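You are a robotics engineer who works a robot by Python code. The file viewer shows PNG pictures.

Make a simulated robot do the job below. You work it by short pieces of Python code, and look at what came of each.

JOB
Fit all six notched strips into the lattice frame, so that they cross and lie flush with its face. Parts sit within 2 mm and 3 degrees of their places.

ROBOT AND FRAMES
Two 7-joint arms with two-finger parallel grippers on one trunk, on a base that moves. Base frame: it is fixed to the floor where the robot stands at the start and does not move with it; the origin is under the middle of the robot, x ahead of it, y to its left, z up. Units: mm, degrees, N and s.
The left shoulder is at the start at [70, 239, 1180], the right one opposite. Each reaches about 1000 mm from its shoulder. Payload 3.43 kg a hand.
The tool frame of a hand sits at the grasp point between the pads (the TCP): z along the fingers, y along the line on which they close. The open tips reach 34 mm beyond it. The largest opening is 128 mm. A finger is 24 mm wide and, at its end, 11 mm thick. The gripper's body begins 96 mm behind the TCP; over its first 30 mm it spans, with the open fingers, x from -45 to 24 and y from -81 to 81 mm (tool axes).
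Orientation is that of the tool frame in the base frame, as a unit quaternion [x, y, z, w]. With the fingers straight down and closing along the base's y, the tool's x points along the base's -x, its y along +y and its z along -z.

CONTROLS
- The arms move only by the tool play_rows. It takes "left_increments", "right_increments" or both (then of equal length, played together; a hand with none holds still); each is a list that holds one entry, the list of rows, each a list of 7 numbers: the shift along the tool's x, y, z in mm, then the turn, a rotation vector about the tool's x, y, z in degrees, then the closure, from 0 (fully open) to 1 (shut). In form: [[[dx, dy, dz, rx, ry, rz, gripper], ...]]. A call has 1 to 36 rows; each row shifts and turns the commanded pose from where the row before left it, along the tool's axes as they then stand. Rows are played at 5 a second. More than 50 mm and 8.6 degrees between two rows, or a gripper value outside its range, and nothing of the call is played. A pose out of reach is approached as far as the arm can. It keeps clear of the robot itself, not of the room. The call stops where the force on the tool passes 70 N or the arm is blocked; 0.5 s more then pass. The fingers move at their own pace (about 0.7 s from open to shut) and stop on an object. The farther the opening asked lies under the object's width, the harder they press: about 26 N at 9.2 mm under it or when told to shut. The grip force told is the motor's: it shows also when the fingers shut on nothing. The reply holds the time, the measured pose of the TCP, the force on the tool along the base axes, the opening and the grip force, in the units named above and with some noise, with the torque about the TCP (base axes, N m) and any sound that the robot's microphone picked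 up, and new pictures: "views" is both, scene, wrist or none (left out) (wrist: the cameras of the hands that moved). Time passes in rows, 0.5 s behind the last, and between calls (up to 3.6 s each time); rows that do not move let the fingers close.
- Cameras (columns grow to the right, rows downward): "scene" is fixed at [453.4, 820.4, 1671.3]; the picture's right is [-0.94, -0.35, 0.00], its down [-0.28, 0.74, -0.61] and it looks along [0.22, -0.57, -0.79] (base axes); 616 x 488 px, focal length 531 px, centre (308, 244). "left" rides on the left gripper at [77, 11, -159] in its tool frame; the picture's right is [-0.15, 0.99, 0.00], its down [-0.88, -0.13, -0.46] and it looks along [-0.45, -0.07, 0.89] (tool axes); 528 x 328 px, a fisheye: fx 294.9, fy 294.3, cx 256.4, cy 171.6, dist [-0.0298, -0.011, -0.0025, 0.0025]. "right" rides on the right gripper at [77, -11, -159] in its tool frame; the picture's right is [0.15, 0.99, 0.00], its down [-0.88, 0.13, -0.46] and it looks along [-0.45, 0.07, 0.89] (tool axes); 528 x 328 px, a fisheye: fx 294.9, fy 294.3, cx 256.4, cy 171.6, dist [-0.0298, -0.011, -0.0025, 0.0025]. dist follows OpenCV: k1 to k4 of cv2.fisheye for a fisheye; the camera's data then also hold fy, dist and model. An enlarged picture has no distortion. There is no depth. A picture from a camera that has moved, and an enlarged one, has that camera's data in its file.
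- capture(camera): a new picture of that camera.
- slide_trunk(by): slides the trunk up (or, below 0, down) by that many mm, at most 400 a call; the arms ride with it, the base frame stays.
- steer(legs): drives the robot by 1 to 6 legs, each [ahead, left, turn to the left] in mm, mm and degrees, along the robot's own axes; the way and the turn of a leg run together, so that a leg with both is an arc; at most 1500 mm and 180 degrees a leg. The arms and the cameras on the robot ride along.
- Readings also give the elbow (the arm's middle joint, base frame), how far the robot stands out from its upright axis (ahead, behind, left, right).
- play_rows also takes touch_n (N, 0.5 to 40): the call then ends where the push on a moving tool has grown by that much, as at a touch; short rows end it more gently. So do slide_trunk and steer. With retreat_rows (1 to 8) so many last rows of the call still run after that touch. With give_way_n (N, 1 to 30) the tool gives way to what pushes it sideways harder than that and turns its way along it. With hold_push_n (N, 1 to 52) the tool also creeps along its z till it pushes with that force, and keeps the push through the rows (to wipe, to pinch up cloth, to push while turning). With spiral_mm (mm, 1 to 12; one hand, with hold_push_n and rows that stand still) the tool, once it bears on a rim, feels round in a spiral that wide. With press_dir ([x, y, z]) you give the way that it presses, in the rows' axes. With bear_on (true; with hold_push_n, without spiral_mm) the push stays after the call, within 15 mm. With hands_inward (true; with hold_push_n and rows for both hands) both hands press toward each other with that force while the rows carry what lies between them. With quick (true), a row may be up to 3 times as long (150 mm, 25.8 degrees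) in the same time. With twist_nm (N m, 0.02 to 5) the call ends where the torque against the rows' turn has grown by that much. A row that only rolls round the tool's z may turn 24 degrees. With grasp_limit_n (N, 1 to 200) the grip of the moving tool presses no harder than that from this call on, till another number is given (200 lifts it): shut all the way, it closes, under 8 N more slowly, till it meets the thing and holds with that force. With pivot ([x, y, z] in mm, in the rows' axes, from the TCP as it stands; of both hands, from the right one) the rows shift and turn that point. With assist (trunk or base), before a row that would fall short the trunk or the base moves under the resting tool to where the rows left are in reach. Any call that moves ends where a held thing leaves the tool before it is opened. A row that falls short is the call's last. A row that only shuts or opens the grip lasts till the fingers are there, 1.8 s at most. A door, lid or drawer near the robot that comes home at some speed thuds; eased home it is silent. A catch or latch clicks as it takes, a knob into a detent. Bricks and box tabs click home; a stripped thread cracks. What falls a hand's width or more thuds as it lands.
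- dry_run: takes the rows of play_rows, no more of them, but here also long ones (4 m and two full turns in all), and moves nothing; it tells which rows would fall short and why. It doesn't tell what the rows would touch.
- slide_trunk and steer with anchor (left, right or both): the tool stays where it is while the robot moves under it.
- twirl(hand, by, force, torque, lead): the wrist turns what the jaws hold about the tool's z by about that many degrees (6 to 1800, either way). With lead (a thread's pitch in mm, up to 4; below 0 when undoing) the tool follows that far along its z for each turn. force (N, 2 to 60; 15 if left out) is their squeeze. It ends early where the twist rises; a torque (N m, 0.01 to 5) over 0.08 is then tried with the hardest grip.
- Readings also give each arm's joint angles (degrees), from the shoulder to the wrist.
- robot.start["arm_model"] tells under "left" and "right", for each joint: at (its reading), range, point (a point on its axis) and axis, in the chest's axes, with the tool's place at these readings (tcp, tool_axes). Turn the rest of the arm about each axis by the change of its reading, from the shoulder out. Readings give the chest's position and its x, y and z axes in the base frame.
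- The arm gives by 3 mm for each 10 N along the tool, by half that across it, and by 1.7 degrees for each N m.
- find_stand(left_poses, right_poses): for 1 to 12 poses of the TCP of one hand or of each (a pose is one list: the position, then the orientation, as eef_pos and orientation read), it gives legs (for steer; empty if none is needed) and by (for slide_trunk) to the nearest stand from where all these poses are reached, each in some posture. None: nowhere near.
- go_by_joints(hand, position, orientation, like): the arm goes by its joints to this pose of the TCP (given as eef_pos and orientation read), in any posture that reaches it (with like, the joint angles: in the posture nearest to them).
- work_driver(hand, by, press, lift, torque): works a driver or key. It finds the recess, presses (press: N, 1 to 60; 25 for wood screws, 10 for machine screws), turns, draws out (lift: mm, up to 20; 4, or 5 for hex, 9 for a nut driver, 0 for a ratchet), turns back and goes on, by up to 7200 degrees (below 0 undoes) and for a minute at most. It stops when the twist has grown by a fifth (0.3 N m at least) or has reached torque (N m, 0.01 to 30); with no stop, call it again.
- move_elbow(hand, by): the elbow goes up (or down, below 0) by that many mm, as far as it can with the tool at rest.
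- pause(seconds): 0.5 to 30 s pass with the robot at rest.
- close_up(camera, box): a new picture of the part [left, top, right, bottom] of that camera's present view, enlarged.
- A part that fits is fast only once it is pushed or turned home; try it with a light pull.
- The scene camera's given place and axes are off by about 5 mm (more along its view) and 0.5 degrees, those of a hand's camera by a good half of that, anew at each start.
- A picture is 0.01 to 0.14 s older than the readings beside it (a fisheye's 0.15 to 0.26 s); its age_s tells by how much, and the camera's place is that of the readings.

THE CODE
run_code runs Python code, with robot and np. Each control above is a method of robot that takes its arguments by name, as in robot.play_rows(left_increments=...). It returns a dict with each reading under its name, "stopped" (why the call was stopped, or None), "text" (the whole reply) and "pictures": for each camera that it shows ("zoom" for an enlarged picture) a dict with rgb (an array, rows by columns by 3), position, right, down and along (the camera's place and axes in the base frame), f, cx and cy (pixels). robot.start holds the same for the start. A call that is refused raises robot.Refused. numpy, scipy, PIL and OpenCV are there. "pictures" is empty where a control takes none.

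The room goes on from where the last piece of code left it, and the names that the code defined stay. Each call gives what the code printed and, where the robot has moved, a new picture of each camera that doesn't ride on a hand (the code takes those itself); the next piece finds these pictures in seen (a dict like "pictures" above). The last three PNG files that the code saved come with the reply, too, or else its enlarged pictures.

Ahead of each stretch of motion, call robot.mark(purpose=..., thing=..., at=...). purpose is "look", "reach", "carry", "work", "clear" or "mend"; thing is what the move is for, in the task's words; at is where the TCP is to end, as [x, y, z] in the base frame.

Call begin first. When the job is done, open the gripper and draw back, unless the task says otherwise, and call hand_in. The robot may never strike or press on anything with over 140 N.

Request:
begin()

```text
The code runs in /workdir/runs/start0.
time_s: 0.0
left_eef_pos: [489.0, 415.9, 1087.0]
left_orientation: [0.0, 1.0, 0.0, 0.0]
left_ft_force: [0.2, -0.6, -0.6]
left_wrist_torque: [0.01, -0.01, -0.02]
left_width: 128.1
left_grip_force: 0.1
left_joint angles: [-24.8, 124.0, 26.2, 115.1, 117.1, -75.2, 36.6]
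left_elbow: [199.5, 587.5, 1396.7]
right_eef_pos: [517.0, -70.3, 1114.0]
right_orientation: [0.0, 1.0, -0.001, 0.0]
right_ft_force: [-0.2, 0.0, 0.1]
right_wrist_torque: [0.02, 0.01, 0.01]
right_width: 127.8
right_grip_force: 0.1
right_joint angles: [118.7, 25.9, -99.8, 108.8, -64.8, 85.1, -100.4]
right_elbow: [424.1, -399.0, 1363.4]
trunk travel left (down, up): [-660.0, 280.0]
robot x, y, heading: [5.2, 0.6, -0.1]
stands out: [563.0, 299.0, 676.0, 465.0]
chest position: [5.0, 1.2, 1179.9]
chest axes: [[1.0, 0.0, -0.0035], [0.0, 1.0, -0.0012], [0.0035, 0.0012, 1.0]]
at 0 s; pictures: scene
```

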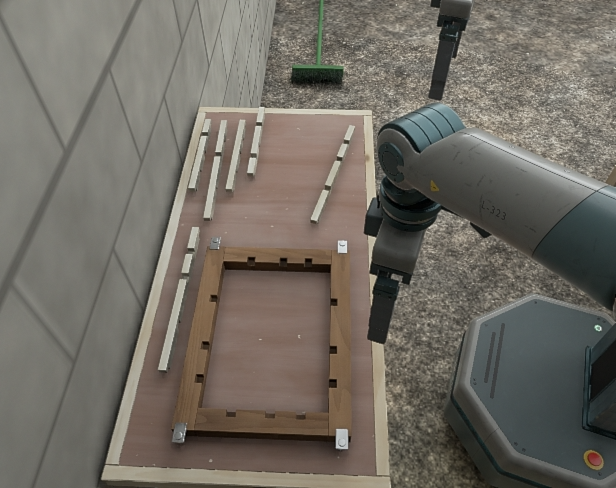

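```python
from PIL import Image
print(robot.start.keys())
print(robot.start['text'])
print(robot.start['arm_model'])
def save(p,name):
    Image.fromarray(p['rgb']).save(name)
def info(p):
    return {k:v for k,v in p.items() if k!='rgb'}
S0=robot.start['pictures']['scene']
print(info(S0))
z1=robot.close_up(camera='scene',box=[170,95,290,235])['pictures']['zoom']
print(info(z1), z1['rgb'].shape)
save(z1,'z1.png')
L0=robot.capture(camera='left')['pictures']['left']; R0=robot.capture(camera='right')['pictures']['right']
print(info(L0),info(R0))
save(L0,'L0.png'); save(R0,'R0.png')
```

```text
dict_keys(['stopped', 'text', 'time_s', 'left_eef_pos', 'left_orientation', 'left_ft_force', 'left_wrist_torque', 'left_width', 'left_grip_force', 'left_joint angles', 'left_elbow', 'right_eef_pos', 'right_orientation', 'right_ft_force', 'right_wrist_torque', 'right_width', 'right_grip_force', 'right_joint angles', 'right_elbow', 'trunk travel left (down, up)', 'robot x, y, heading', 'stands out', 'chest position', 'chest axes', 'pictures', 'arm_model'])
time_s: 0.0
left_eef_pos: [489.0, 415.9, 1087.0]
left_orientation: [0.0, 1.0, 0.0, 0.0]
left_ft_force: [0.2, -0.6, -0.6]
left_wrist_torque: [0.01, -0.01, -0.02]
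left_width: 128.1
left_grip_force: 0.1
left_joint angles: [-24.8, 124.0, 26.2, 115.1, 117.1, -75.2, 36.6]
left_elbow: [199.5, 587.5, 1396.7]
right_eef_pos: [517.0, -70.3, 1114.0]
right_orientation: [0.0, 1.0, -0.001, 0.0]
right_ft_force: [-0.2, 0.0, 0.1]
right_wrist_torque: [0.02, 0.01, 0.01]
right_width: 127.8
right_grip_force: 0.1
right_joint angles: [118.7, 25.9, -99.8, 108.8, -64.8, 85.1, -100.4]
right_elbow: [424.1, -399.0, 1363.4]
trunk travel left (down, up): [-660.0, 280.0]
robot x, y, heading: [5.2, 0.6, -0.1]
stands out: [563.0, 299.0, 676.0, 465.0]
chest position: [5.0, 1.2, 1179.9]
chest axes: [[1.0, 0.0, -0.0035], [0.0, 1.0, -0.0012], [0.0035, 0.0012, 1.0]]
{'left': {'at': [-24.76, 124.0, 26.25, 115.05, 117.06, -75.17, 36.57], 'range': [[-66.0, 170.0], [-23.0, 147.0], [-147.0, 147.0], [2.0, 144.0], [-164.0, 164.0], [-115.0, 115.0], [-172.0, 172.0]], 'point': [[65.8, 161.9, 0.8], [65.8, 238.1, 0.9], [95.7, 344.5, 66.4], [197.0, 584.9, 217.9], [301.1, 544.0, 205.3], [479.3, 412.5, 147.7], [479.7, 412.6, 92.7]], 'axis': [[0.0, -1.0, -0.0012], [0.9096, 0.0005, -0.4156], [-0.2324, -0.8284, -0.5096], [0.0933, 0.5026, -0.8595], [-0.7786, 0.5748, 0.2516], [-0.595, -0.8037, -0.0053], [-0.0067, -0.0017, 1.0]], 'slides': [False, False, False, False, False, False, False], 'tcp': [480.9, 412.9, -88.3], 'tool_axes': [[-1.0, -0.0009, -0.0067], [-0.0009, 1.0, 0.0017], [0.0067, 0.0017, -1.0]]}, 'right': {'at': [118.69, 25.89, -99.76, 108.8, -64.75, 85.12, -100.35], 'range': [[-66.0, 170.0], [-23.0, 147.0], [-147.0, 147.0], [2.0, 144.0], [-164.0, 164.0], [-115.0, 115.0], [-172.0, 172.0]], 'point': [[65.8, -164.7, 0.4], [65.8, -240.8, 0.3], [167.0, -297.0, 56.1], [418.2, -399.1, 188.3], [466.8, -297.8, 193.5], [508.1, -73.4, 174.6], [508.4, -73.3, 119.6]], 'axis': [[0.0, -1.0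, -0.0012], [0.4832, 0.001, -0.8755], [0.7876, -0.4371, 0.4342], [-0.4115, 0.1514, 0.8988], [0.1803, 0.9801, -0.0826], [-0.9836, 0.1804, -0.0061], [0.0064, 0.0013, -1.0]], 'slides': [False, False, False, False, False, False, False], 'tcp': [509.6, -73.1, -61.4], 'tool_axes': [[-1.0, 0.0008, -0.0064], [0.0008, 1.0, 0.0013], [0.0064, 0.0013, -1.0]]}}
{'position': array([ 453.4,  820.4, 1671.3]), 'right': array([-0.9358, -0.3526,  0.    ]), 'down': array([-0.2784,  0.739 , -0.6134]), 'along': array([ 0.2163, -0.5741, -0.7897]), 'f': 531.2, 'cx': 308.0, 'cy': 244.0, 'age_s': 0.027}
{'position': array([ 453.4,  820.4, 1671.3]), 'right': array([-0.9358, -0.3526,  0.    ]), 'down': array([-0.2784,  0.739 , -0.6134]), 'along': array([ 0.2163, -0.5741, -0.7897]), 'f': 1851.7, 'cx': 579.9, 'cy': 519.4, 'age_s': 0.027} (488, 616, 3)
{'position': array([ 412. ,  427.2, 1245.1]), 'right': array([ 1.461e-01,  9.893e-01, -6.000e-04]), 'down': array([ 0.8814, -0.13  ,  0.4541]), 'along': array([ 0.4491, -0.0669, -0.891 ]), 'f': 294.9, 'cx': 256.4, 'cy': 171.6, 'fy': 294.3, 'dist': array([-0.0298, -0.011 , -0.0025,  0.0025]), 'model': 'fisheye', 'age_s': 0.171} {'position': array([ 441.1,  -80.8, 1273.9]), 'right': array([-1.464e-01,  9.892e-01, -2.000e-04]), 'down': array([0.8805, 0.1304, 0.4556]), 'along': array([ 0.4508,  0.0665, -0.8902]), 'f': 294.9, 'cx': 256.4, 'cy': 171.6, 'fy': 294.3, 'dist': array([-0.0298, -0.011 , -0.0025,  0.0025]), 'model': 'fisheye', 'age_s': 0.207}
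at 0 s; pictures: z1.png, L0.png, R0.png
```

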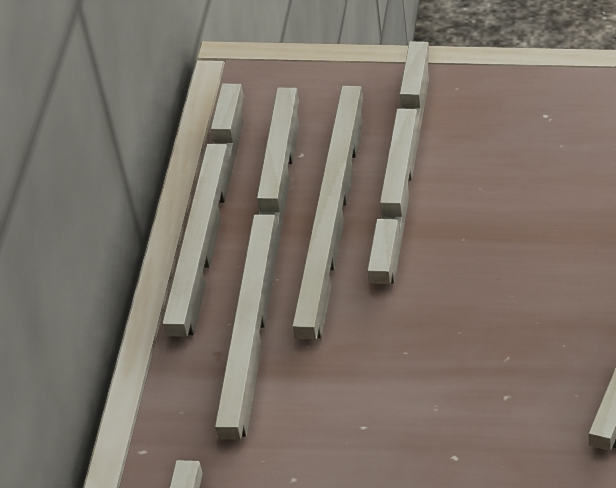

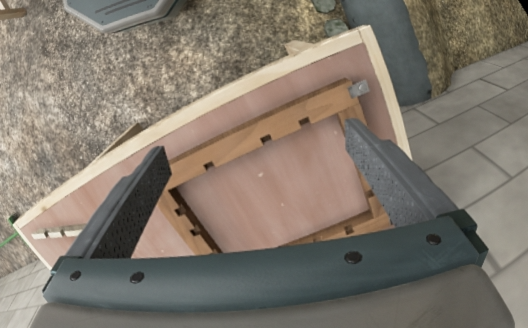

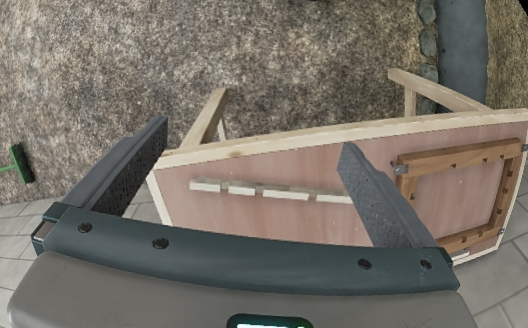

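```python
Z={}
def zoom(cam,box,name):
    p=robot.close_up(camera=cam,box=box)['pictures']['zoom']
    Z[name]=p; save(p,name+'.png'); print(name,p['f'],p['cx'],p['cy'],p['rgb'].shape); return p
Z['z1']=z1
zoom('scene',[280,115,390,235],'z2')
zoom('scene',[130,215,250,385],'z3')
zoom('scene',[150,225,380,465],'z4')
```

```text
z2 2160.3 198.2 524.6 (488, 616, 3)
z3 1524.9 646.7 83.2 (488, 616, 3)
z4 1080.2 395.4 38.6 (488, 616, 3)
at 0 s; pictures: z2.png, z3.png, z4.png
```

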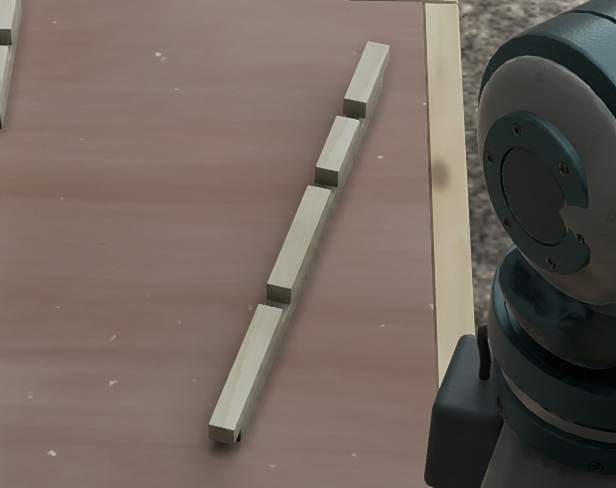

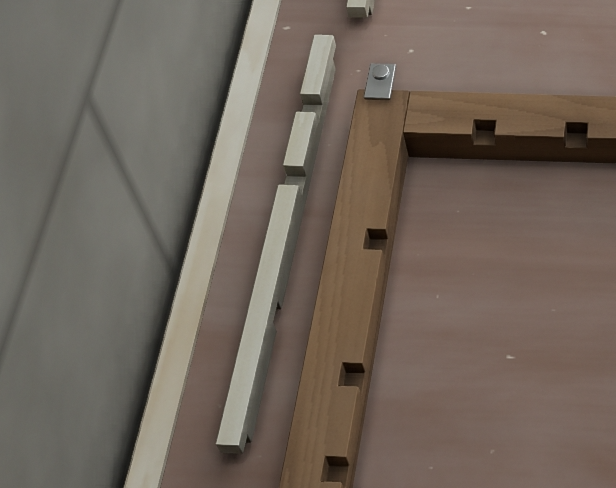

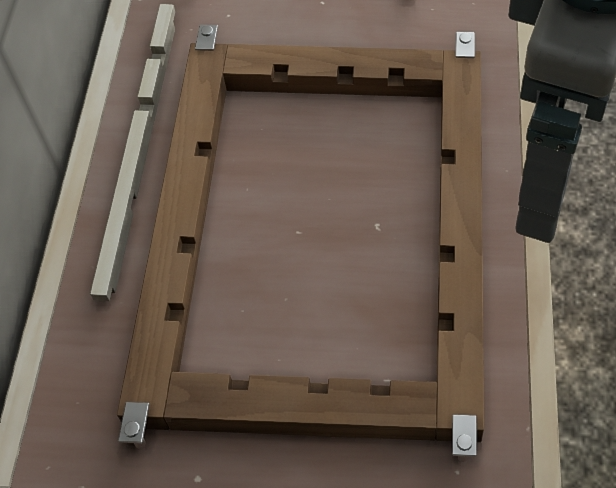

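```python
zoom('scene',[178,100,281,181],'a1')
zoom('scene',[170,150,273,231],'a2')
zoom('scene',[135,215,238,296],'a3')
```

```text
a1 3177.0 777.5 863.0 (488, 616, 3)
a2 3177.0 825.3 564.0 (488, 616, 3)
a3 3177.0 1034.6 175.2 (488, 616, 3)
at 0 s; pictures: a1.png, a2.png, a3.png
```

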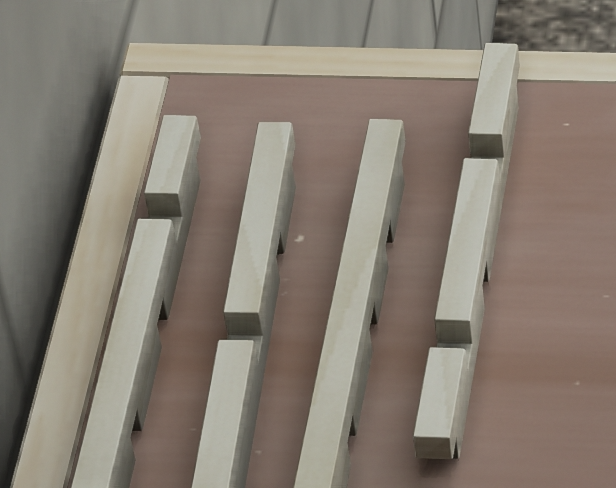

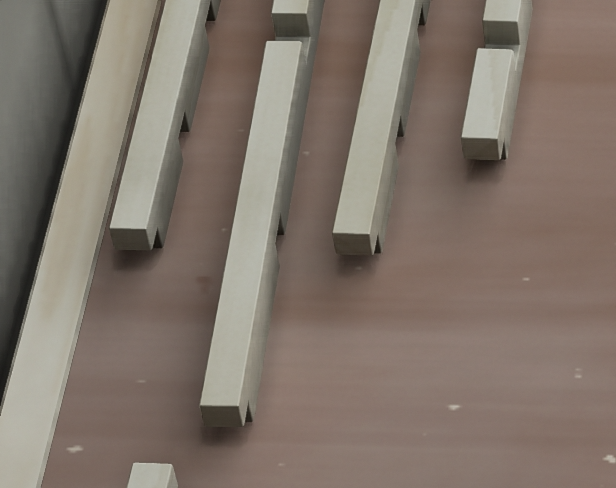

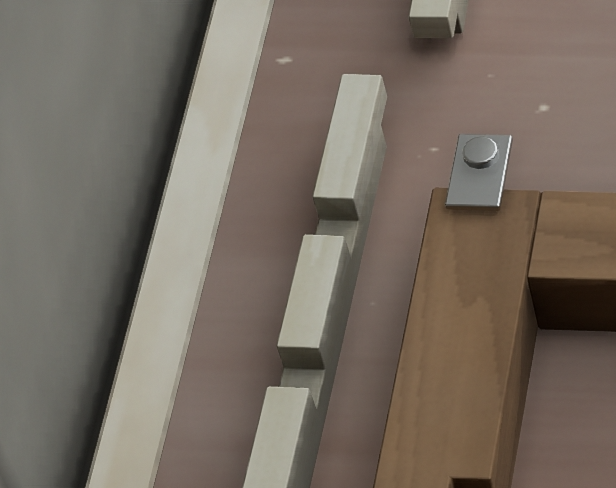

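```python
zoom('scene',[130,295,233,376],'a4')
zoom('scene',[290,115,393,196],'a5')
zoom('scene',[280,180,383,261],'a6')
```

```text
a4 3177.0 1064.5 -303.2 (488, 616, 3)
a5 3177.0 107.7 773.3 (488, 616, 3)
a6 3177.0 167.5 384.5 (488, 616, 3)
at 0 s; pictures: a4.png, a5.png, a6.png
```

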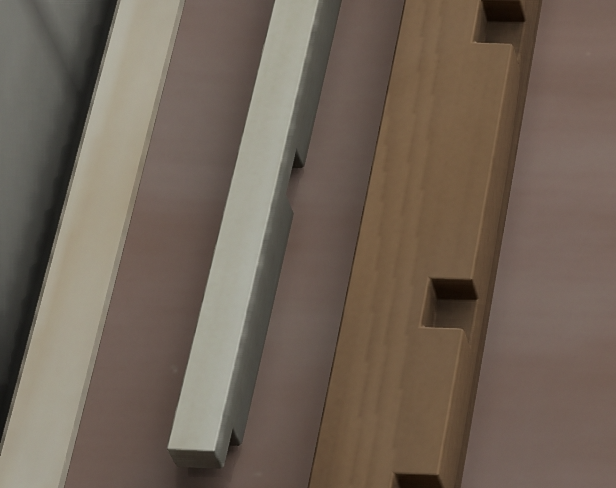

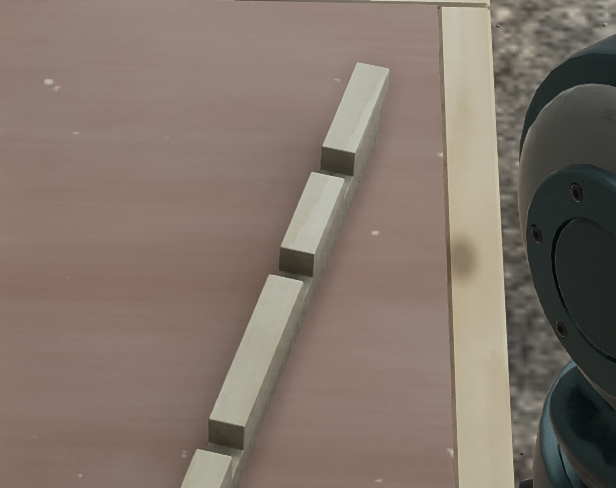

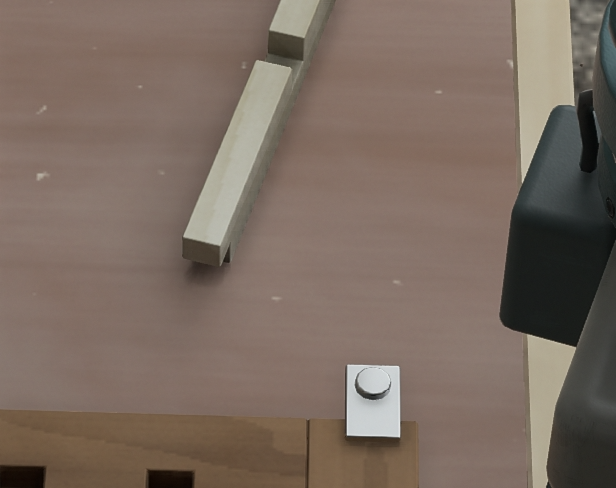

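```python
zoom('left',[150,70,400,260],'l1')
zoom('right',[170,140,370,240],'r1')
zoom('right',[370,120,528,280],'r2')
```

```text
l1 549.2 218.4 279.3 (528, 528, 3)
r1 727.7 224.6 213.8 (528, 528, 3)
r2 452.5 -185.2 183.6 (528, 528, 3)
at 0 s; pictures: l1.png, r1.png, r2.png
```

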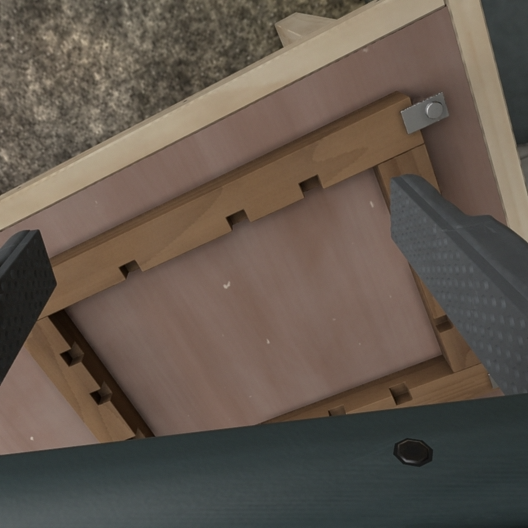

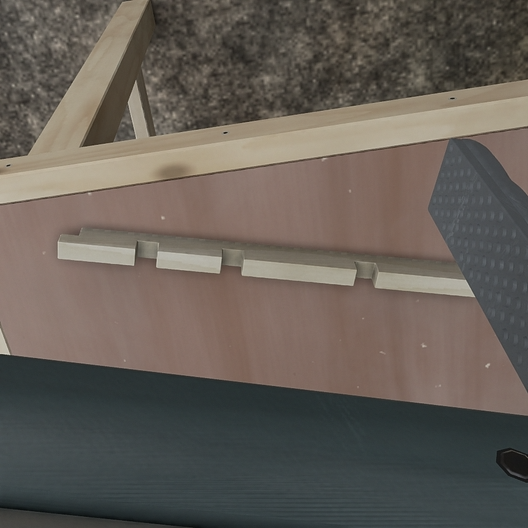

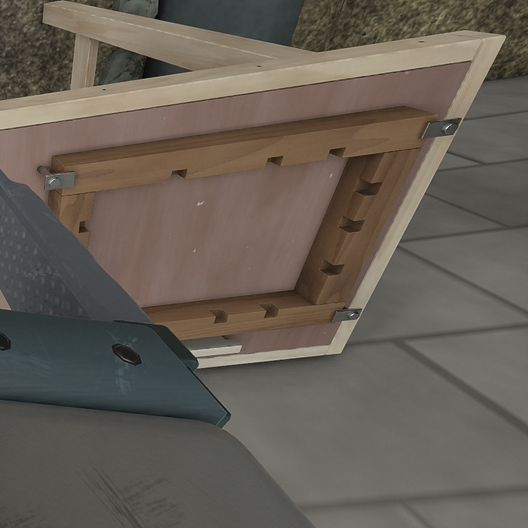

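```python
zoom('scene',[195,230,298,311],'f1')
zoom('scene',[265,230,368,311],'f2')
zoom('scene',[165,330,268,411],'f3')
```

```text
f1 3177.0 675.8 85.5 (488, 616, 3)
f2 3177.0 257.2 85.5 (488, 616, 3)
f3 3177.0 855.2 -512.5 (488, 616, 3)
at 0 s; pictures: f1.png, f2.png, f3.png
```

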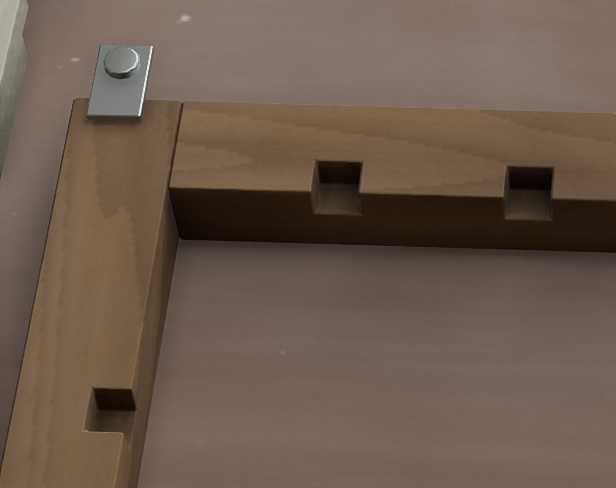

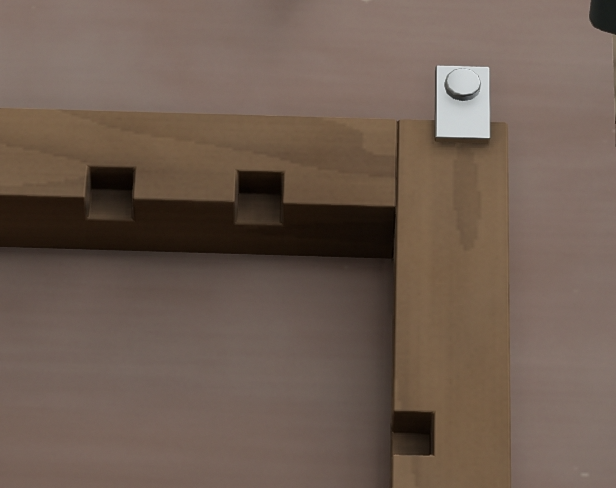

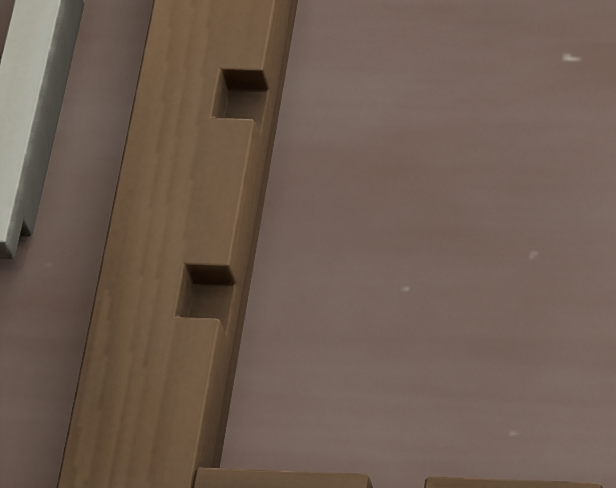

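```python
zoom('scene',[265,330,368,411],'f4')
zoom('scene',[165,380,268,461],'f5')
zoom('scene',[258,380,361,461],'f6')
```

```text
f4 3177.0 257.2 -512.5 (488, 616, 3)
f5 3177.0 855.2 -811.6 (488, 616, 3)
f6 3177.0 299.0 -811.6 (488, 616, 3)
at 0 s; pictures: f4.png, f5.png, f6.png
```

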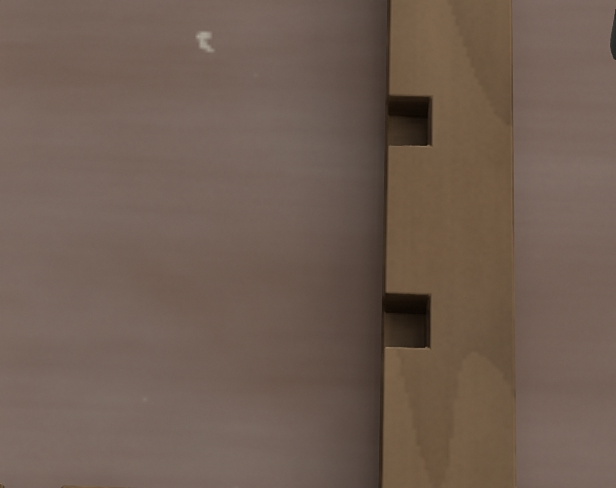

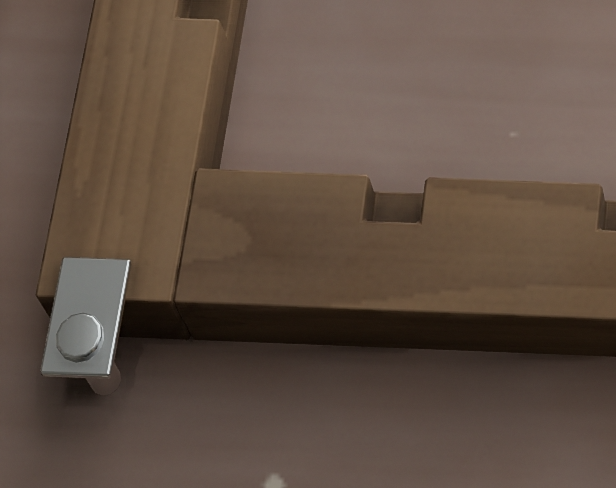

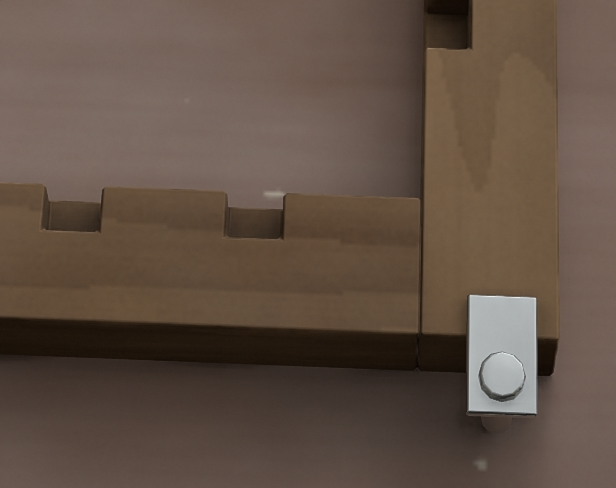

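```python
from scipy.spatial.transform import Rotation as Rot
from scipy.optimize import least_squares
import cv2
np.set_printoptions(precision=2,suppress=True,linewidth=150)
def ray(p,u,v):
    if 'dist' in p and p.get('model')=='fisheye':
        K=np.array([[p['f'],0,p['cx']],[0,p['fy'],p['cy']],[0,0,1.]])
        x,y=cv2.fisheye.undistortPoints(np.array([[[u,v]]],float),K,np.array(p['dist'],float))[0,0]
    else:
        x=(u-p['cx'])/p['f']; y=(v-p['cy'])/p['f']
    d=p['right']*x+p['down']*y+p['along']
    return np.array(p['position'],float), d/np.linalg.norm(d)
def onz(p,u,v,z):
    o,d=ray(p,u,v); return o+d*(z-o[2])/d[2]
def tri(obs):
    A=np.zeros((3,3));b=np.zeros(3);rs=[]
    for p,u,v in obs:
        o,d=ray(p,u,v);M=np.eye(3)-np.outer(d,d);A+=M;b+=M@o;rs.append((o,M))
    X=np.linalg.solve(A,b)
    return X,[round(float(np.linalg.norm(M@(X-o))),1) for o,M in rs]
print(info(Z['l1']))
print('bolt near-left',tri([(Z['f6'],502,374),(Z['l1'],434,110),(Z['r2'],450,127)]))
print('speck',tri([(Z['f4'],204,41),(Z['l1'],227,285),(Z['r2'],200,204)]))
print('bolt near-right',tri([(Z['f2'],463,82),(Z['r2'],53,183)]))
print('pocket',tri([(Z['f4'],431,347),(Z['l1'],323,188),(Z['r2'],344,157)]))
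print('pocket',tri([(Z['f4'],432,146),(Z['l1'],249,222),(Z['r2'],281,165)]))
print('pocket',tri([(Z['f2'],434,455),(Z['l1'],143,272),(Z['r2'],186,177)]))
print('A end',tri([(Z['a5'],357,63),(Z['r1'],57,260)]))
print('A notch',tri([(Z['a5'],209,419),(Z['r1'],354,286)]))
```

```text
{'position': array([ 412. ,  427.2, 1245.1]), 'right': array([ 0.15,  0.99, -0.  ]), 'down': array([ 0.88, -0.13,  0.45]), 'along': array([ 0.45, -0.07, -0.89]), 'f': 549.2, 'cx': 218.4, 'cy': 279.3, 'age_s': 0.171}
bolt near-left (array([499.53, 563.06, 851.59]), [3.9, 2.7, 2.4])
speck (array([632.03, 401.02, 816.65]), [3.7, 2.4, 1.7])
bolt near-right (array([616.87, 198.13, 850.51]), [1.2, 1.2])
pocket (array([540.93, 482.86, 851.33]), [10.4, 5.9, 5.9])
pocket (array([559.54, 425.76, 850.27]), [10.2, 6.1, 5.3])
pocket (array([588.5 , 336.29, 850.36]), [9.3, 7.2, 4.0])
A end (array([ 714.86, -158.34,  838.3 ]), [0.4, 0.4])
A notch (array([704.24,  50.43, 839.62]), [0.0, 0.0])
at 0 s; pictures: none, as the robot has not moved
```

```python
print('pocket',tri([(Z['f4'],431,347),(Z['l1'],317,175),(Z['r2'],346,147)]))
print('pocket',tri([(Z['f4'],432,146),(Z['l1'],243,209),(Z['r2'],283,156)]))
print('pocket',tri([(Z['f2'],434,455),(Z['l1'],135,260),(Z['r2'],187,169)]))
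zf=847
c_ff=onz(Z['f1'],170,187,zf); c_nf=onz(Z['f2'],395,207,zf); c_fl=onz(Z['f5'],197,169,zf); c_nl=onz(Z['f6'],421,198,zf)
print(c_ff,c_nf,c_fl,c_nl)
print(np.linalg.norm(c_ff-c_nf),np.linalg.norm(c_fl-c_nl),np.linalg.norm(c_ff-c_fl),np.linalg.norm(c_nf-c_nl))
for a,b in [(c_nf,c_ff),(c_nl,c_fl),(c_nf,c_nl),(c_ff,c_fl)]:
    d=b-a;print(np.degrees(np.arctan2(d[1],d[0])))
C0=(c_ff+c_nf+c_fl+c_nl)/4
U=(c_ff-c_nf+c_fl-c_nl);U/=np.linalg.norm(U);V=np.cross([0,0,1],U)
def uv(X): return np.array([(X-C0)@U,(X-C0)@V])
print(C0)
for n,pts in [('f1',[(315,160),(363,162),(311,191),(361,193),(507,166),(554,168),(92,388),(83,431),(132,389)]),('f2',[(237,170),(284,172),(434,411),(434,455)]),('f3',[(221,69),(212,118),(186,264),(176,317)]),('f4',[(432,96),(432,146),(431,294),(431,347)]),('f5',[(363,221),(423,223),(367,176),(426,178)]),('f6',[(41,230),(101,233),(224,237),(284,239)])]:
    for q in pts: print(n,q,uv(onz(Z[n],*q,zf)))
zs=839
def P(n,u,v): return onz(Z[n],u,v,zs)
strips={'A':[('a5',357,63,389,68),('a5',322,146,355,152),('a5',311,172,344,177),('a5',280,247,314,253),('a5',269,274,303,280),('a5',209,419,244,426),('a6',256,60,291,67),('a6',183,237,220,245)],
'B':[('a1',485,43,518,44),('a1',470,133,503,134),('a1',464,158,498,159),('a1',436,319,471,320),('a1',429,347,465,349),('a1',414,436,450,437)],
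'C':[('a3',342,74,382,75),('a3',314,197,355,198),('a3',304,235,344,236),('a3',278,347,320,348),('a3',267,387,309,388),('a4',168,449,217,451)],
'D':[('a1',163,115,196,116),('a1',145,192,179,193),('a1',138,219,171,220),('a2',110,228,147,229)],
'E':[('a1',258,122,292,123),('a1',224,311,260,312),('a1',218,340,253,341),('a2',201,405,240,406)],
'F':[('a1',369,119,402,120),('a2',333,233,370,234)]}
for k,l in strips.items():
    m=[(P(n,a,b)+P(n,c,d))/2 for n,a,b,c,d in l]; w=[np.linalg.norm(P(n,a,b)-P(n,c,d)) for n,a,b,c,d in l]
    d=m[-1]-m[0];L=np.linalg.norm(d);d/=L;c=(m[0]+m[-1])/2
    print(k,'c',c,'uv',uv(c),'L %.1f ang %.1f'%(L,np.degrees(np.arctan2(d[1],d[0]))),'s',np.array([(x-c)@d for x in m]),'w',np.array(w))
```

```text
pocket (array([534.98, 481.18, 846.93]), [4.1, 2.6, 2.1])
pocket (array([553.7 , 424.02, 846.38]), [3.9, 2.3, 2.0])
pocket (array([582.99, 333.61, 846.76]), [3.3, 2.7, 1.1])
[816.4  316.88 847.  ] [620.72 251.58 847.  ] [726.4  590.59 847.  ] [530.33 525.05 847.  ]
206.28212333073233 206.73375487781487 288.12036589511416 288.02159973324797
18.45533018586054
18.482246694155272
108.29124389006006
108.20149236252881
[673.46 421.02 847.  ]
f1 (315, 160) [  57.29 -156.55]
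f1 (363, 162) [  41.73 -156.34]
f1 (311, 191) [  57.24 -144.2 ]
f1 (361, 193) [  41.16 -144.02]
f1 (507, 166) [  -4.79 -156.51]
f1 (554, 168) [ -19.98 -156.28]
f1 (92, 388) [116.13 -67.51]
f1 (83, 431) [116.54 -52.13]
f1 (132, 389) [103.85 -67.62]
f2 (237, 170) [ -52.71 -156.73]
f2 (284, 172) [ -67.85 -156.51]
f2 (434, 411) [-116.43  -68.09]
f2 (434, 455) [-116.49  -52.53]
f3 (221, 69) [116.37  27.19]
f3 (212, 118) [116.45  42.67]
f3 (186, 264) [116.46  86.93]
f3 (176, 317) [116.61 102.35]
f4 (432, 96) [-116.22   26.92]
f4 (432, 146) [-116.29   42.52]
f4 (431, 294) [-116.2    86.85]
f4 (431, 347) [-116.27  102.08]
f5 (363, 221) [ 58.11 156.26]
f5 (423, 223) [ 42.32 156.19]
f5 (367, 176) [ 58.65 144.23]
f5 (426, 178) [ 42.99 144.18]
f6 (41, 230) [ -3.49 156.3 ]
f6 (101, 233) [-19.25 156.5 ]
f6 (224, 237) [-51.48 156.33]
f6 (284, 239) [-67.18 156.26]
A c [700.5   -2.95 839.  ] uv [-108.67 -410.7 ] L 311.8 ang 93.0 s [-155.91 -103.33  -87.73  -43.06  -27.53   52.31   67.97  155.91] w [13.05 13.24 13.03 13.23 13.14 13.1  13.   13.2 ]
B c [905.96 -36.94 839.  ] uv [  75.45 -508.03] L 230.9 ang 107.3 s [-115.44  -57.82  -42.33   52.03   67.89  115.44] w [13.74 13.37 13.68 13.44 13.78 13.38]
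C c [863.26 403.45 839.  ] uv [174.45 -76.79] L 310.9 ang 107.8 s [-155.47 -102.74  -87.05  -42.52  -27.15  155.47] w [13.67 13.59 13.14 13.43 13.31 13.84]
D c [1007.56   50.91  839.  ] uv [ 199.65 -456.89] L 230.9 ang 108.4 s [-115.43  -68.07  -51.95  115.43] w [13.48 13.58 13.08 13.45]
E c [953.44  77.89 839.  ] uv [ 156.85 -414.15] L 310.6 ang 109.7 s [-155.3   -43.23  -27.08  155.3 ] w [13.85 13.87 13.38 13.52]
F c [929.65  24.23 839.  ] uv [ 117.29 -457.51] L 231.0 ang 107.6 s [-115.49  115.49] w [13.44 13.41]
at 0 s; pictures: none, as the robot has not moved
```

```python
zt=815
SP={}
for k,l in strips.items():
    m=[(P(n,a,b)+P(n,c,d))/2 for n,a,b,c,d in l]
    d=m[-1]-m[0];L=np.linalg.norm(d);d/=L;c=(m[0]+m[-1])/2; SP[k]=(c,d)
for k,l in {'F':[('a1',392,241),('a1',376,322),('a1',355,434),('a2',381,252)],'B':[('a1',488,280),('a1',459,457)],'D':[('a1',166,319),('a1',140,430),('a2',162,247)],'E':[('a1',283,252),('a2',284,234),('a2',253,421)],'C':[('a4',304,166),('a4',240,446)]}.items():
    c,d=SP[k];n_=np.cross([0,0,1],d)
    print(k,[((onz(Z[n],u,v,zt)-c)@np.array([d,n_]).T).round(1) for n,u,v in l])
print('table corners',[uv(onz(S0,u,v,zt)) for u,v in [(199,107),(372,111),(390,487),(101,480)]])
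print('wall foot',[uv(onz(S0,u,v,0)) for u,v in [(263,105),(276,2)]])
print('base front',[onz(S0,u,v,z) for u,v,z in [(465,325,250),(450,400,250),(445,420,50)]])
zoom('right',[130,60,290,190],'r3');zoom('scene',[220,0,340,115],'w1');zoom('scene',[340,90,616,488],'w2')
```

```text
F [array([-69.7,   6.2]), array([-22.1,   5.9]), array([40.3,  6. ]), array([101.6,   6.1])]
B [array([2.4, 6.1]), array([101.6,   6.5])]
D [array([-21.2,   5.7]), array([40.8,  5.5]), array([101.6,   5.9])]
E [array([-104.6,    6. ]), array([50.7,  6. ]), array([141.8,   6.1])]
C [array([51.1,  6.2]), array([143. ,   5.8])]
table corners [array([ 237.89, -648.17]), array([-202.83, -648.86]), array([-197.96,  242.17]), array([239.76, 248.87])]
wall foot [array([  225.34, -1719.87]), array([  235.96, -2729.55])]
base front [array([288.08, -89.81, 250.  ]), array([283.96, 158.97, 250.  ]), array([261.88, 134.3 ,  50.  ])]
r3 865.3 423.2 422.0 (528, 528, 3)
w1 2254.2 426.8 1035.4 (488, 616, 3)
w2 651.3 238.4 188.8 (488, 616, 3)
at 0 s; pictures: r3.png, w1.png, w2.png
```

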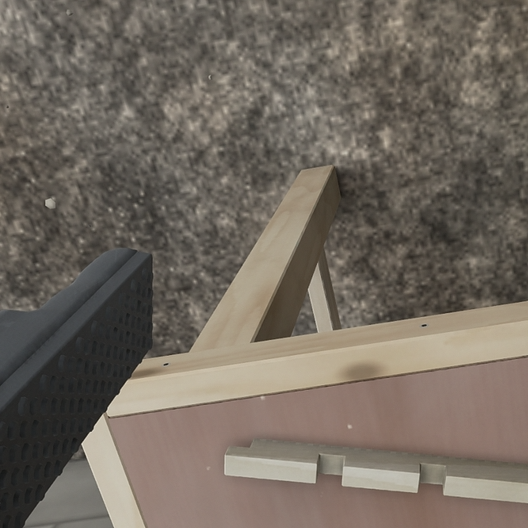

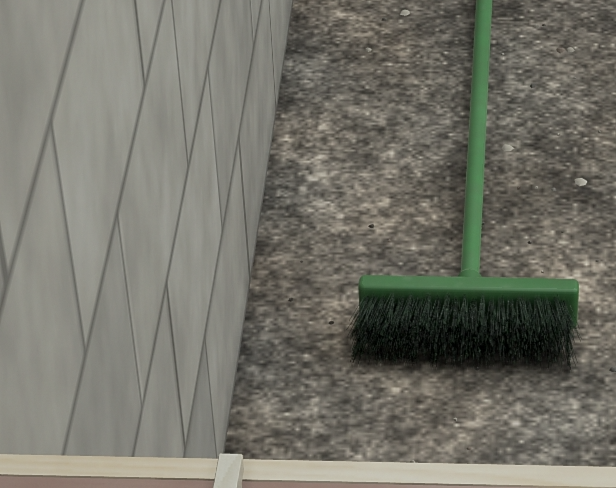

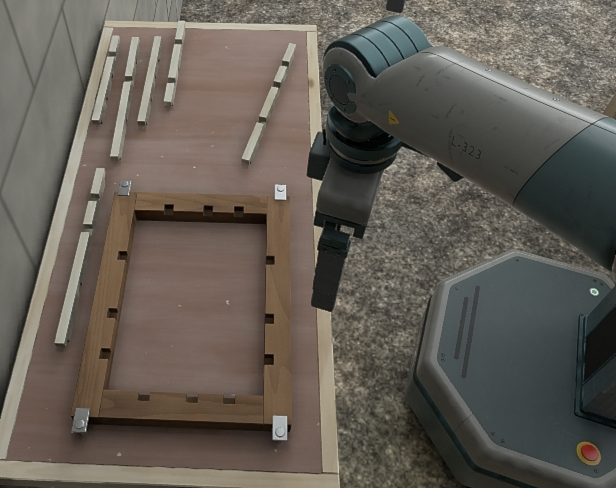

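```python
print('wall foot scene',[uv(onz(Z['w1'],u,v,0)) for u,v in [(224,452),(292,10),(250,280)]])
print('wall foot L',[uv(onz(L0,u,v,0)) for u,v in [(450,86),(520,49)]])
print('wall foot R',[uv(onz(R0,u,v,0)) for u,v in [(10,204),(145,203)]])
print('leg foot',[uv(onz(Z['r3'],u,v,0)) for u,v in [(302,169),(333,166)]], [uv(onz(Z['r2'],u,v,0)) for u,v in [(43,3),(42,22)]])
zoom('left',[380,20,528,230],'w3');zoom('right',[0,150,180,300],'w4');zoom('scene',[0,200,200,488],'w5')
```

```text
wall foot scene [array([  238.16, -1707.31]), array([  234.18, -2725.2 ]), array([  237.39, -2053.57])]
wall foot L [array([327.5 , 882.69]), array([ 296.48, 1556.72])]
wall foot R [array([  210.53, -2353.99]), array([  346.64, -1149.42])]
leg foot [array([-170.31, -616.79]), array([-166.64, -571.95])] [array([-157.36,  166.52]), array([-109.27,  166.34])]
w3 399.1 -181.0 399.2 (528, 528, 3)
w4 449.2 647.4 125.2 (528, 528, 3)
w5 900.1 521.9 74.6 (488, 616, 3)
at 0 s; pictures: w3.png, w4.png, w5.png
```

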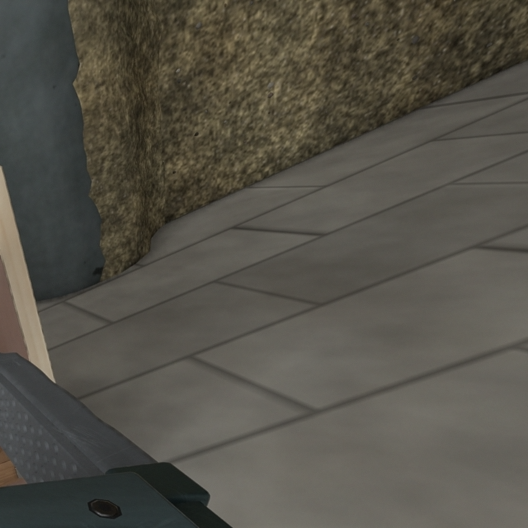

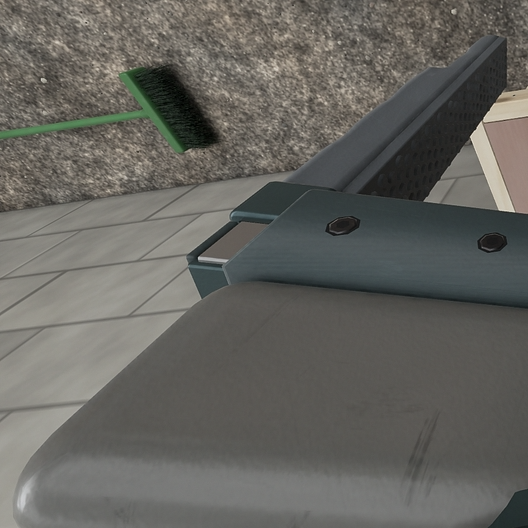

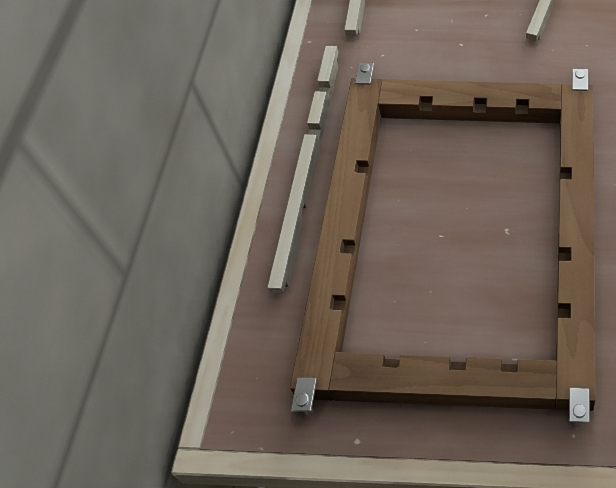

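```python
def onu(p,a,b,uw):
    o,d=ray(p,a,b); t=(uw-(o-C0)@U)/(d@U); X=o+t*d; return np.array([(X-C0)@V,X[2]]).round(0)
for uw in (240,270,300,330):
    print(uw)
    print(' scene',[onu(Z['w5'],*q,uw) for q in [(23,143),(124,273),(192,83)]],[onu(Z['z1'],*q,uw) for q in [(79,3),(142,247)]])
    print(' left',[onu(Z['w3'],*q,uw) for q in [(190,358),(316,410),(217,282),(323,303),(112,323)]])
    print(' right',[onu(Z['r2'],*q,uw) for q in [(400,339),(512,413),(500,298)]],[onu(Z['w4'],*q,uw) for q in [(124,314),(178,273),(37,326)]])
```

```text
240
 scene [array([ 150., 1203.]), array([ 152., 1021.]), array([ -41., 1013.])] [array([-430., 1011.]), array([-430.,  818.])]
 left [array([524., 631.]), array([528., 813.]), array([715., 444.]), array([720., 624.]), array([526., 432.])]
 right [array([322., 808.]), array([322., 922.]), array([507., 760.])] [array([-1707.,   569.]), array([-1697.,   447.]), array([-1929.,   569.])]
270
 scene [array([ 123., 1159.]), array([124., 961.]), array([-87., 952.])] [array([-511.,  950.]), array([-512.,  738.])]
 left [array([551., 593.]), array([555., 786.]), array([754., 395.]), array([759., 586.]), array([553., 382.])]
 right [array([357., 785.]), array([357., 905.]), array([551., 735.])] [array([-1770.,   535.]), array([-1760.,   407.]), array([-2003.,   535.])]
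300
 scene [array([  95., 1115.]), array([ 96., 900.]), array([-133.,  890.])] [array([-593.,  888.]), array([-594.,  659.])]
 left [array([578., 555.]), array([582., 760.]), array([793., 345.]), array([798., 548.]), array([580., 332.])]
 right [array([392., 763.]), array([392., 888.]), array([595., 710.])] [array([-1833.,   501.]), array([-1823.,   367.]), array([-2077.,   501.])]
330
 scene [array([  67., 1072.]), array([ 69., 840.]), array([-178.,  829.])] [array([-675.,  827.]), array([-676.,  579.])]
 left [array([604., 517.]), array([609., 733.]), array([831., 296.]), array([837., 509.]), array([607., 282.])]
 right [array([427., 740.]), array([427., 871.]), array([639., 685.])] [array([-1896.,   467.]), array([-1886.,   327.]), array([-2151.,   467.])]
at 0 s; pictures: none, as the robot has not moved
```

```python
print('stones',[uv(onz(R0,u,v,0)) for u,v in [(418,10),(418,40),(420,75)]],[uv(onz(L0,u,v,0)) for u,v in [(312,5),(324,28)]])
print('robot uv',uv(np.array([5,0,0.])), 'cam',uv(S0['position']))
def Rdown(psi,tilt=0,ax=None):
    R=Rot.from_euler('z',psi,degrees=True)*Rot.from_quat([0,1,0,0])
    if tilt: R=Rot.from_rotvec(np.radians(tilt)*np.array(ax))*R
    return R
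def W(u,v,z):
    X=C0+u*U+v*V; X[2]=z; return X
poses=[list(W(*uv(SP[k][0]),860))+list(Rdown(ps).as_quat()) for k,ps in [('A',273),('B',107),('C',108),('D',288),('E',110),('F',288)]]+[list(W(u,v,867))+list(Rdown(ps).as_quat()) for u,v,ps in [(-12,0,108),(19,95,198),(50,0,288)]]
print(robot.find_stand(right_poses=poses)['text'])
zoom('scene',[340,100,480,350],'g1');zoom('scene',[410,0,500,110],'g2')
```

```text
stones [array([-439.42,  371.43]), array([-289.44,  351.39]), array([-115.23,  350.  ])] [array([-264.03,  353.17]), array([-152.61,  355.78])]
robot uv [-767.41 -187.58] cam [-82.21 448.52]
legs: [[225.0, 225.0, 0.0], [0.0, 0.0, 30.0]]
by: 0.0
g1 1036.9 108.9 281.1 (488, 616, 3)
g2 2356.7 -344.1 1082.5 (488, 616, 3)
at 0 s; pictures: scene, g1.png, g2.png
```

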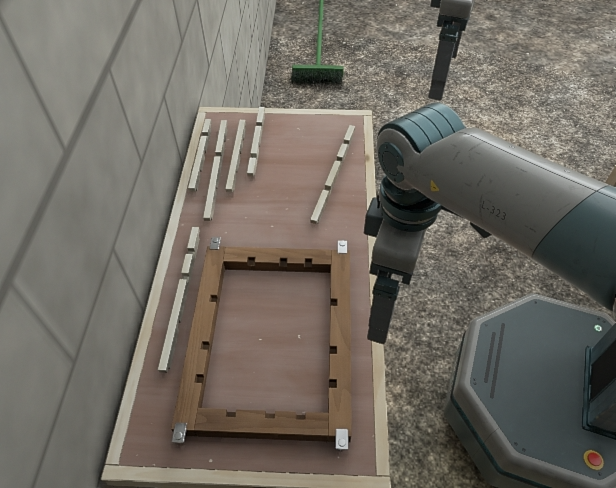

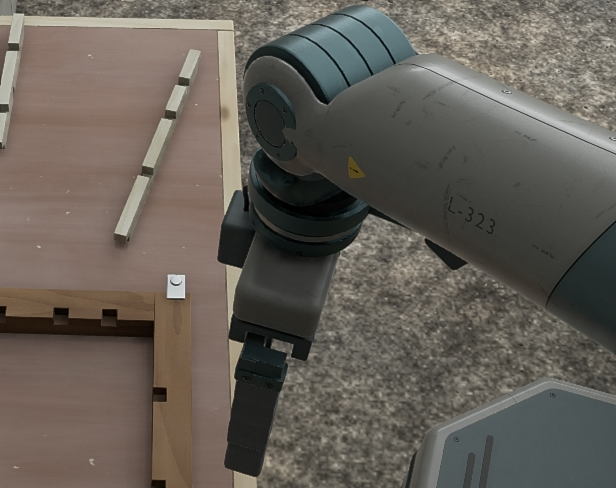

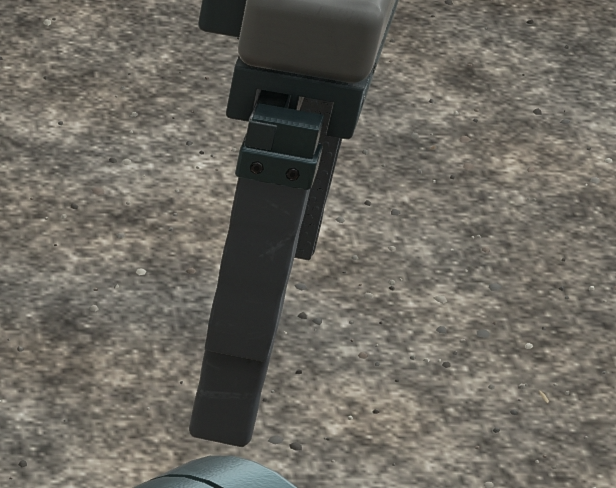

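```python
AM=robot.start['arm_model']['right']
def fk(q,m=AM,pts=False):
    R=np.eye(3);t=np.zeros(3);PP=[]
    for i in range(7):
        a=np.array(m['axis'][i]);a=a/np.linalg.norm(a);p=np.array(m['point'][i])
        PP.append(R@p+t)
        Ri=Rot.from_rotvec(a*np.radians(q[i]-m['at'][i])).as_matrix()
        t=R@(p-Ri@p)+t;R=R@Ri
    out=(R@np.array(m['tcp'])+t, R@np.array(m['tool_axes']).T)
    return out+(PP,) if pts else out
lo,hi=np.array(AM['range']).T
def ik(pos,R,base,q0):
    Rb=Rot.from_euler('z',base[2],degrees=True).as_matrix();pc=Rb.T@(pos-np.array([base[0],base[1],1176]));Rc=Rb.T@R.as_matrix()
    def f(q):
        p,r=fk(q);return np.r_[p-pc,300*Rot.from_matrix(r@Rc.T).as_rotvec(),0.02*(q-q0)[:6]]
    best=None
    for j7 in (-120,0,120):
        s=least_squares(f,np.r_[q0[:6],j7],bounds=(lo,hi))
        if best is None or s.cost<best.cost: best=s
    return best.x,np.linalg.norm(best.fun[:6])
q0=np.array(AM['at'])
for (u,v,h) in [(-575,-80,36)]:
    b=W(u,v,0);base=(b[0],b[1],h);print(base)
    for p in poses:
        q,e=ik(np.array(p[:3]),Rot.from_quat(p[3:]),base,q0);print(uv(np.array(p[:3])).round(),q.round(),round(e,1))
    Rb=Rot.from_euler('z',h,degrees=True)
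    print('left hand',uv(b+Rb.apply([484,415,0])),'right hand',uv(b+Rb.apply([512,-71,0])))
```

```text
(np.float64(153.42122994716237), np.float64(162.99114804745983), 36)
[-109. -411.] [ 101.   91. -117.  135. -101.   79.  -11.] 0.0
[  75. -508.] [ 103.   80. -118.   96.  -89.   75.  124.] 0.0
[174. -77.] [  95.   28. -114.   73.  -79.   71.  150.] 0.0
[ 200. -457.] [  98.   60. -118.   70.  -79.   72.  -65.] 0.0
[ 157. -414.] [ 100.   63. -119.   84.  -83.   71.  125.] 0.0
[ 117. -458.] [ 102.   71. -119.   91.  -86.   72.  -54.] 0.0
[-12.  -0.] [  96.   26. -110.  106.  -90.   72. -172.] 5.4
[19. 95.] [  96.   13. -112.   87.  -82.   70.   90.] 0.0
[50. -0.] [  97.   25. -113.   94.  -84.   70.   -5.] 0.0
left hand [-238.49  461.52] right hand [-65.39   6.52]
at 0 s; pictures: none, as the robot has not moved
```

```python
def rows_from(p0,R0_,path):
    rows=[];p=np.array(p0,float);R=R0_
    for (q,Rq,g) in path:
        rows.append(list(R.inv().apply(q-p))+list(np.degrees((R.inv()*Rq).as_rotvec()))+[float(g)]);p=q;R=Rq
    return [[float(x) for x in r] for r in rows]
def virt(u,v,h,way):
    b=W(u,v,0);Rb=Rot.from_euler('z',h,degrees=True)
    p0=b+Rb.apply([512,-71,1114]);ps=h+360;path=[];p=p0
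    for (q,pq) in way:
        n=max(1,int(np.ceil(abs(pq-ps)/30)))
        for i in range(1,n+1): path.append((p+(q-p)*i/n,Rdown(ps+(pq-ps)*i/n),0.8))
        p=q;ps=pq
    rows=rows_from(p0,Rdown(h),path)
    r=robot.dry_run(right_increments=[rows]);return r,len(rows)
pk=lambda k,z=860:W(*uv(SP[k][0]),z)
for st in [(-575,-80,36),(-590,-30,36)]:
    r,n=virt(*st,[(pk('A'),273),(W(-12,0,900),108.3),(W(-12,0,867),108.3),(pk('B'),107.3),(W(19,-60,867),198.4),(pk('C'),107.8),(W(50,0,867),288.3)])
    print(st,n,r['text']);print(r.keys())
```

```text
(-575, -80, 36) 28 right hand would fall short: row 12, 13 (row 12: joint 3, 7 at its end (1 is at the shoulder); short by 12.0 mm and 1.0 degrees; another posture of the arm reaches the last pose; with assist the robot looks for a place from which the rows are in reach)
dict_keys(['stopped', 'text', 'right hand would fall short', 'pictures'])
(-590, -30, 36) 28 every row is in reach
dict_keys(['stopped', 'text', 'every row is in reach', 'pictures'])
at 0 s; pictures: scene
```

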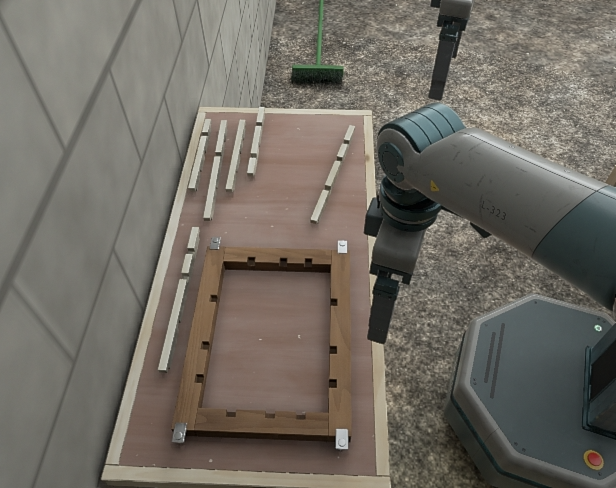

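```python
for st in [(-590,-30,36),(-620,-30,42),(-650,-30,50),(-640,-50,55),(-570,-30,25),(-620,-40,36)]:
    out=[]
    for ps in (108,103,98,93):
        r,n=virt(*st,[(pk('A'),273),(W(-12,0,900),ps),(W(-12,0,867),ps)]);out.append('every' in r['text'])
    r,n=virt(*st,[(pk('F'),288),(W(19,35,867),198.4),(pk('E'),109.7),(W(-60,0,867),288.3),(W(150,-457,860),288)])
    r2,n=virt(*st,[(pk('A'),273),(W(19,-60,867),198.4),(pk('C'),107.8),(pk('B'),107.8)])
    b=W(st[0],st[1],0);Rb=Rot.from_euler('z',st[2],degrees=True)
    print(st,out,r['text'][:90],'|',r2['text'][:90],'L',uv(b+Rb.apply([484,415,0])).round(),'R',uv(b+Rb.apply([512,-71,0])).round())
```

```text
(-590, -30, 36) [True, False, False, False] every row is in reach | every row is in reach L [-253.  512.] R [-80.  57.]
(-620, -30, 42) [True, False, False, False] every row is in reach | every row is in reach L [-342.  544.] R [-122.  109.]
(-650, -30, 50) [True, False, False, False] every row is in reach | every row is in reach L [-454.  577.] R [-176.  177.]
(-640, -50, 55) [False, False, False, False] every row is in reach | right hand would fall short: row 3 (row 3: joint 4 at its end (1 is at the shoulder); shor L [-498.  572.] R [-186.  198.]
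(-570, -30, 25) [True, True, True, False] every row is in reach | every row is in reach L [-136.  437.] R [-53. -42.]
(-620, -40, 36) [True, True, False, False] every row is in reach | every row is in reach L [-283.  502.] R [-110.   47.]
at 0 s; pictures: scene
```

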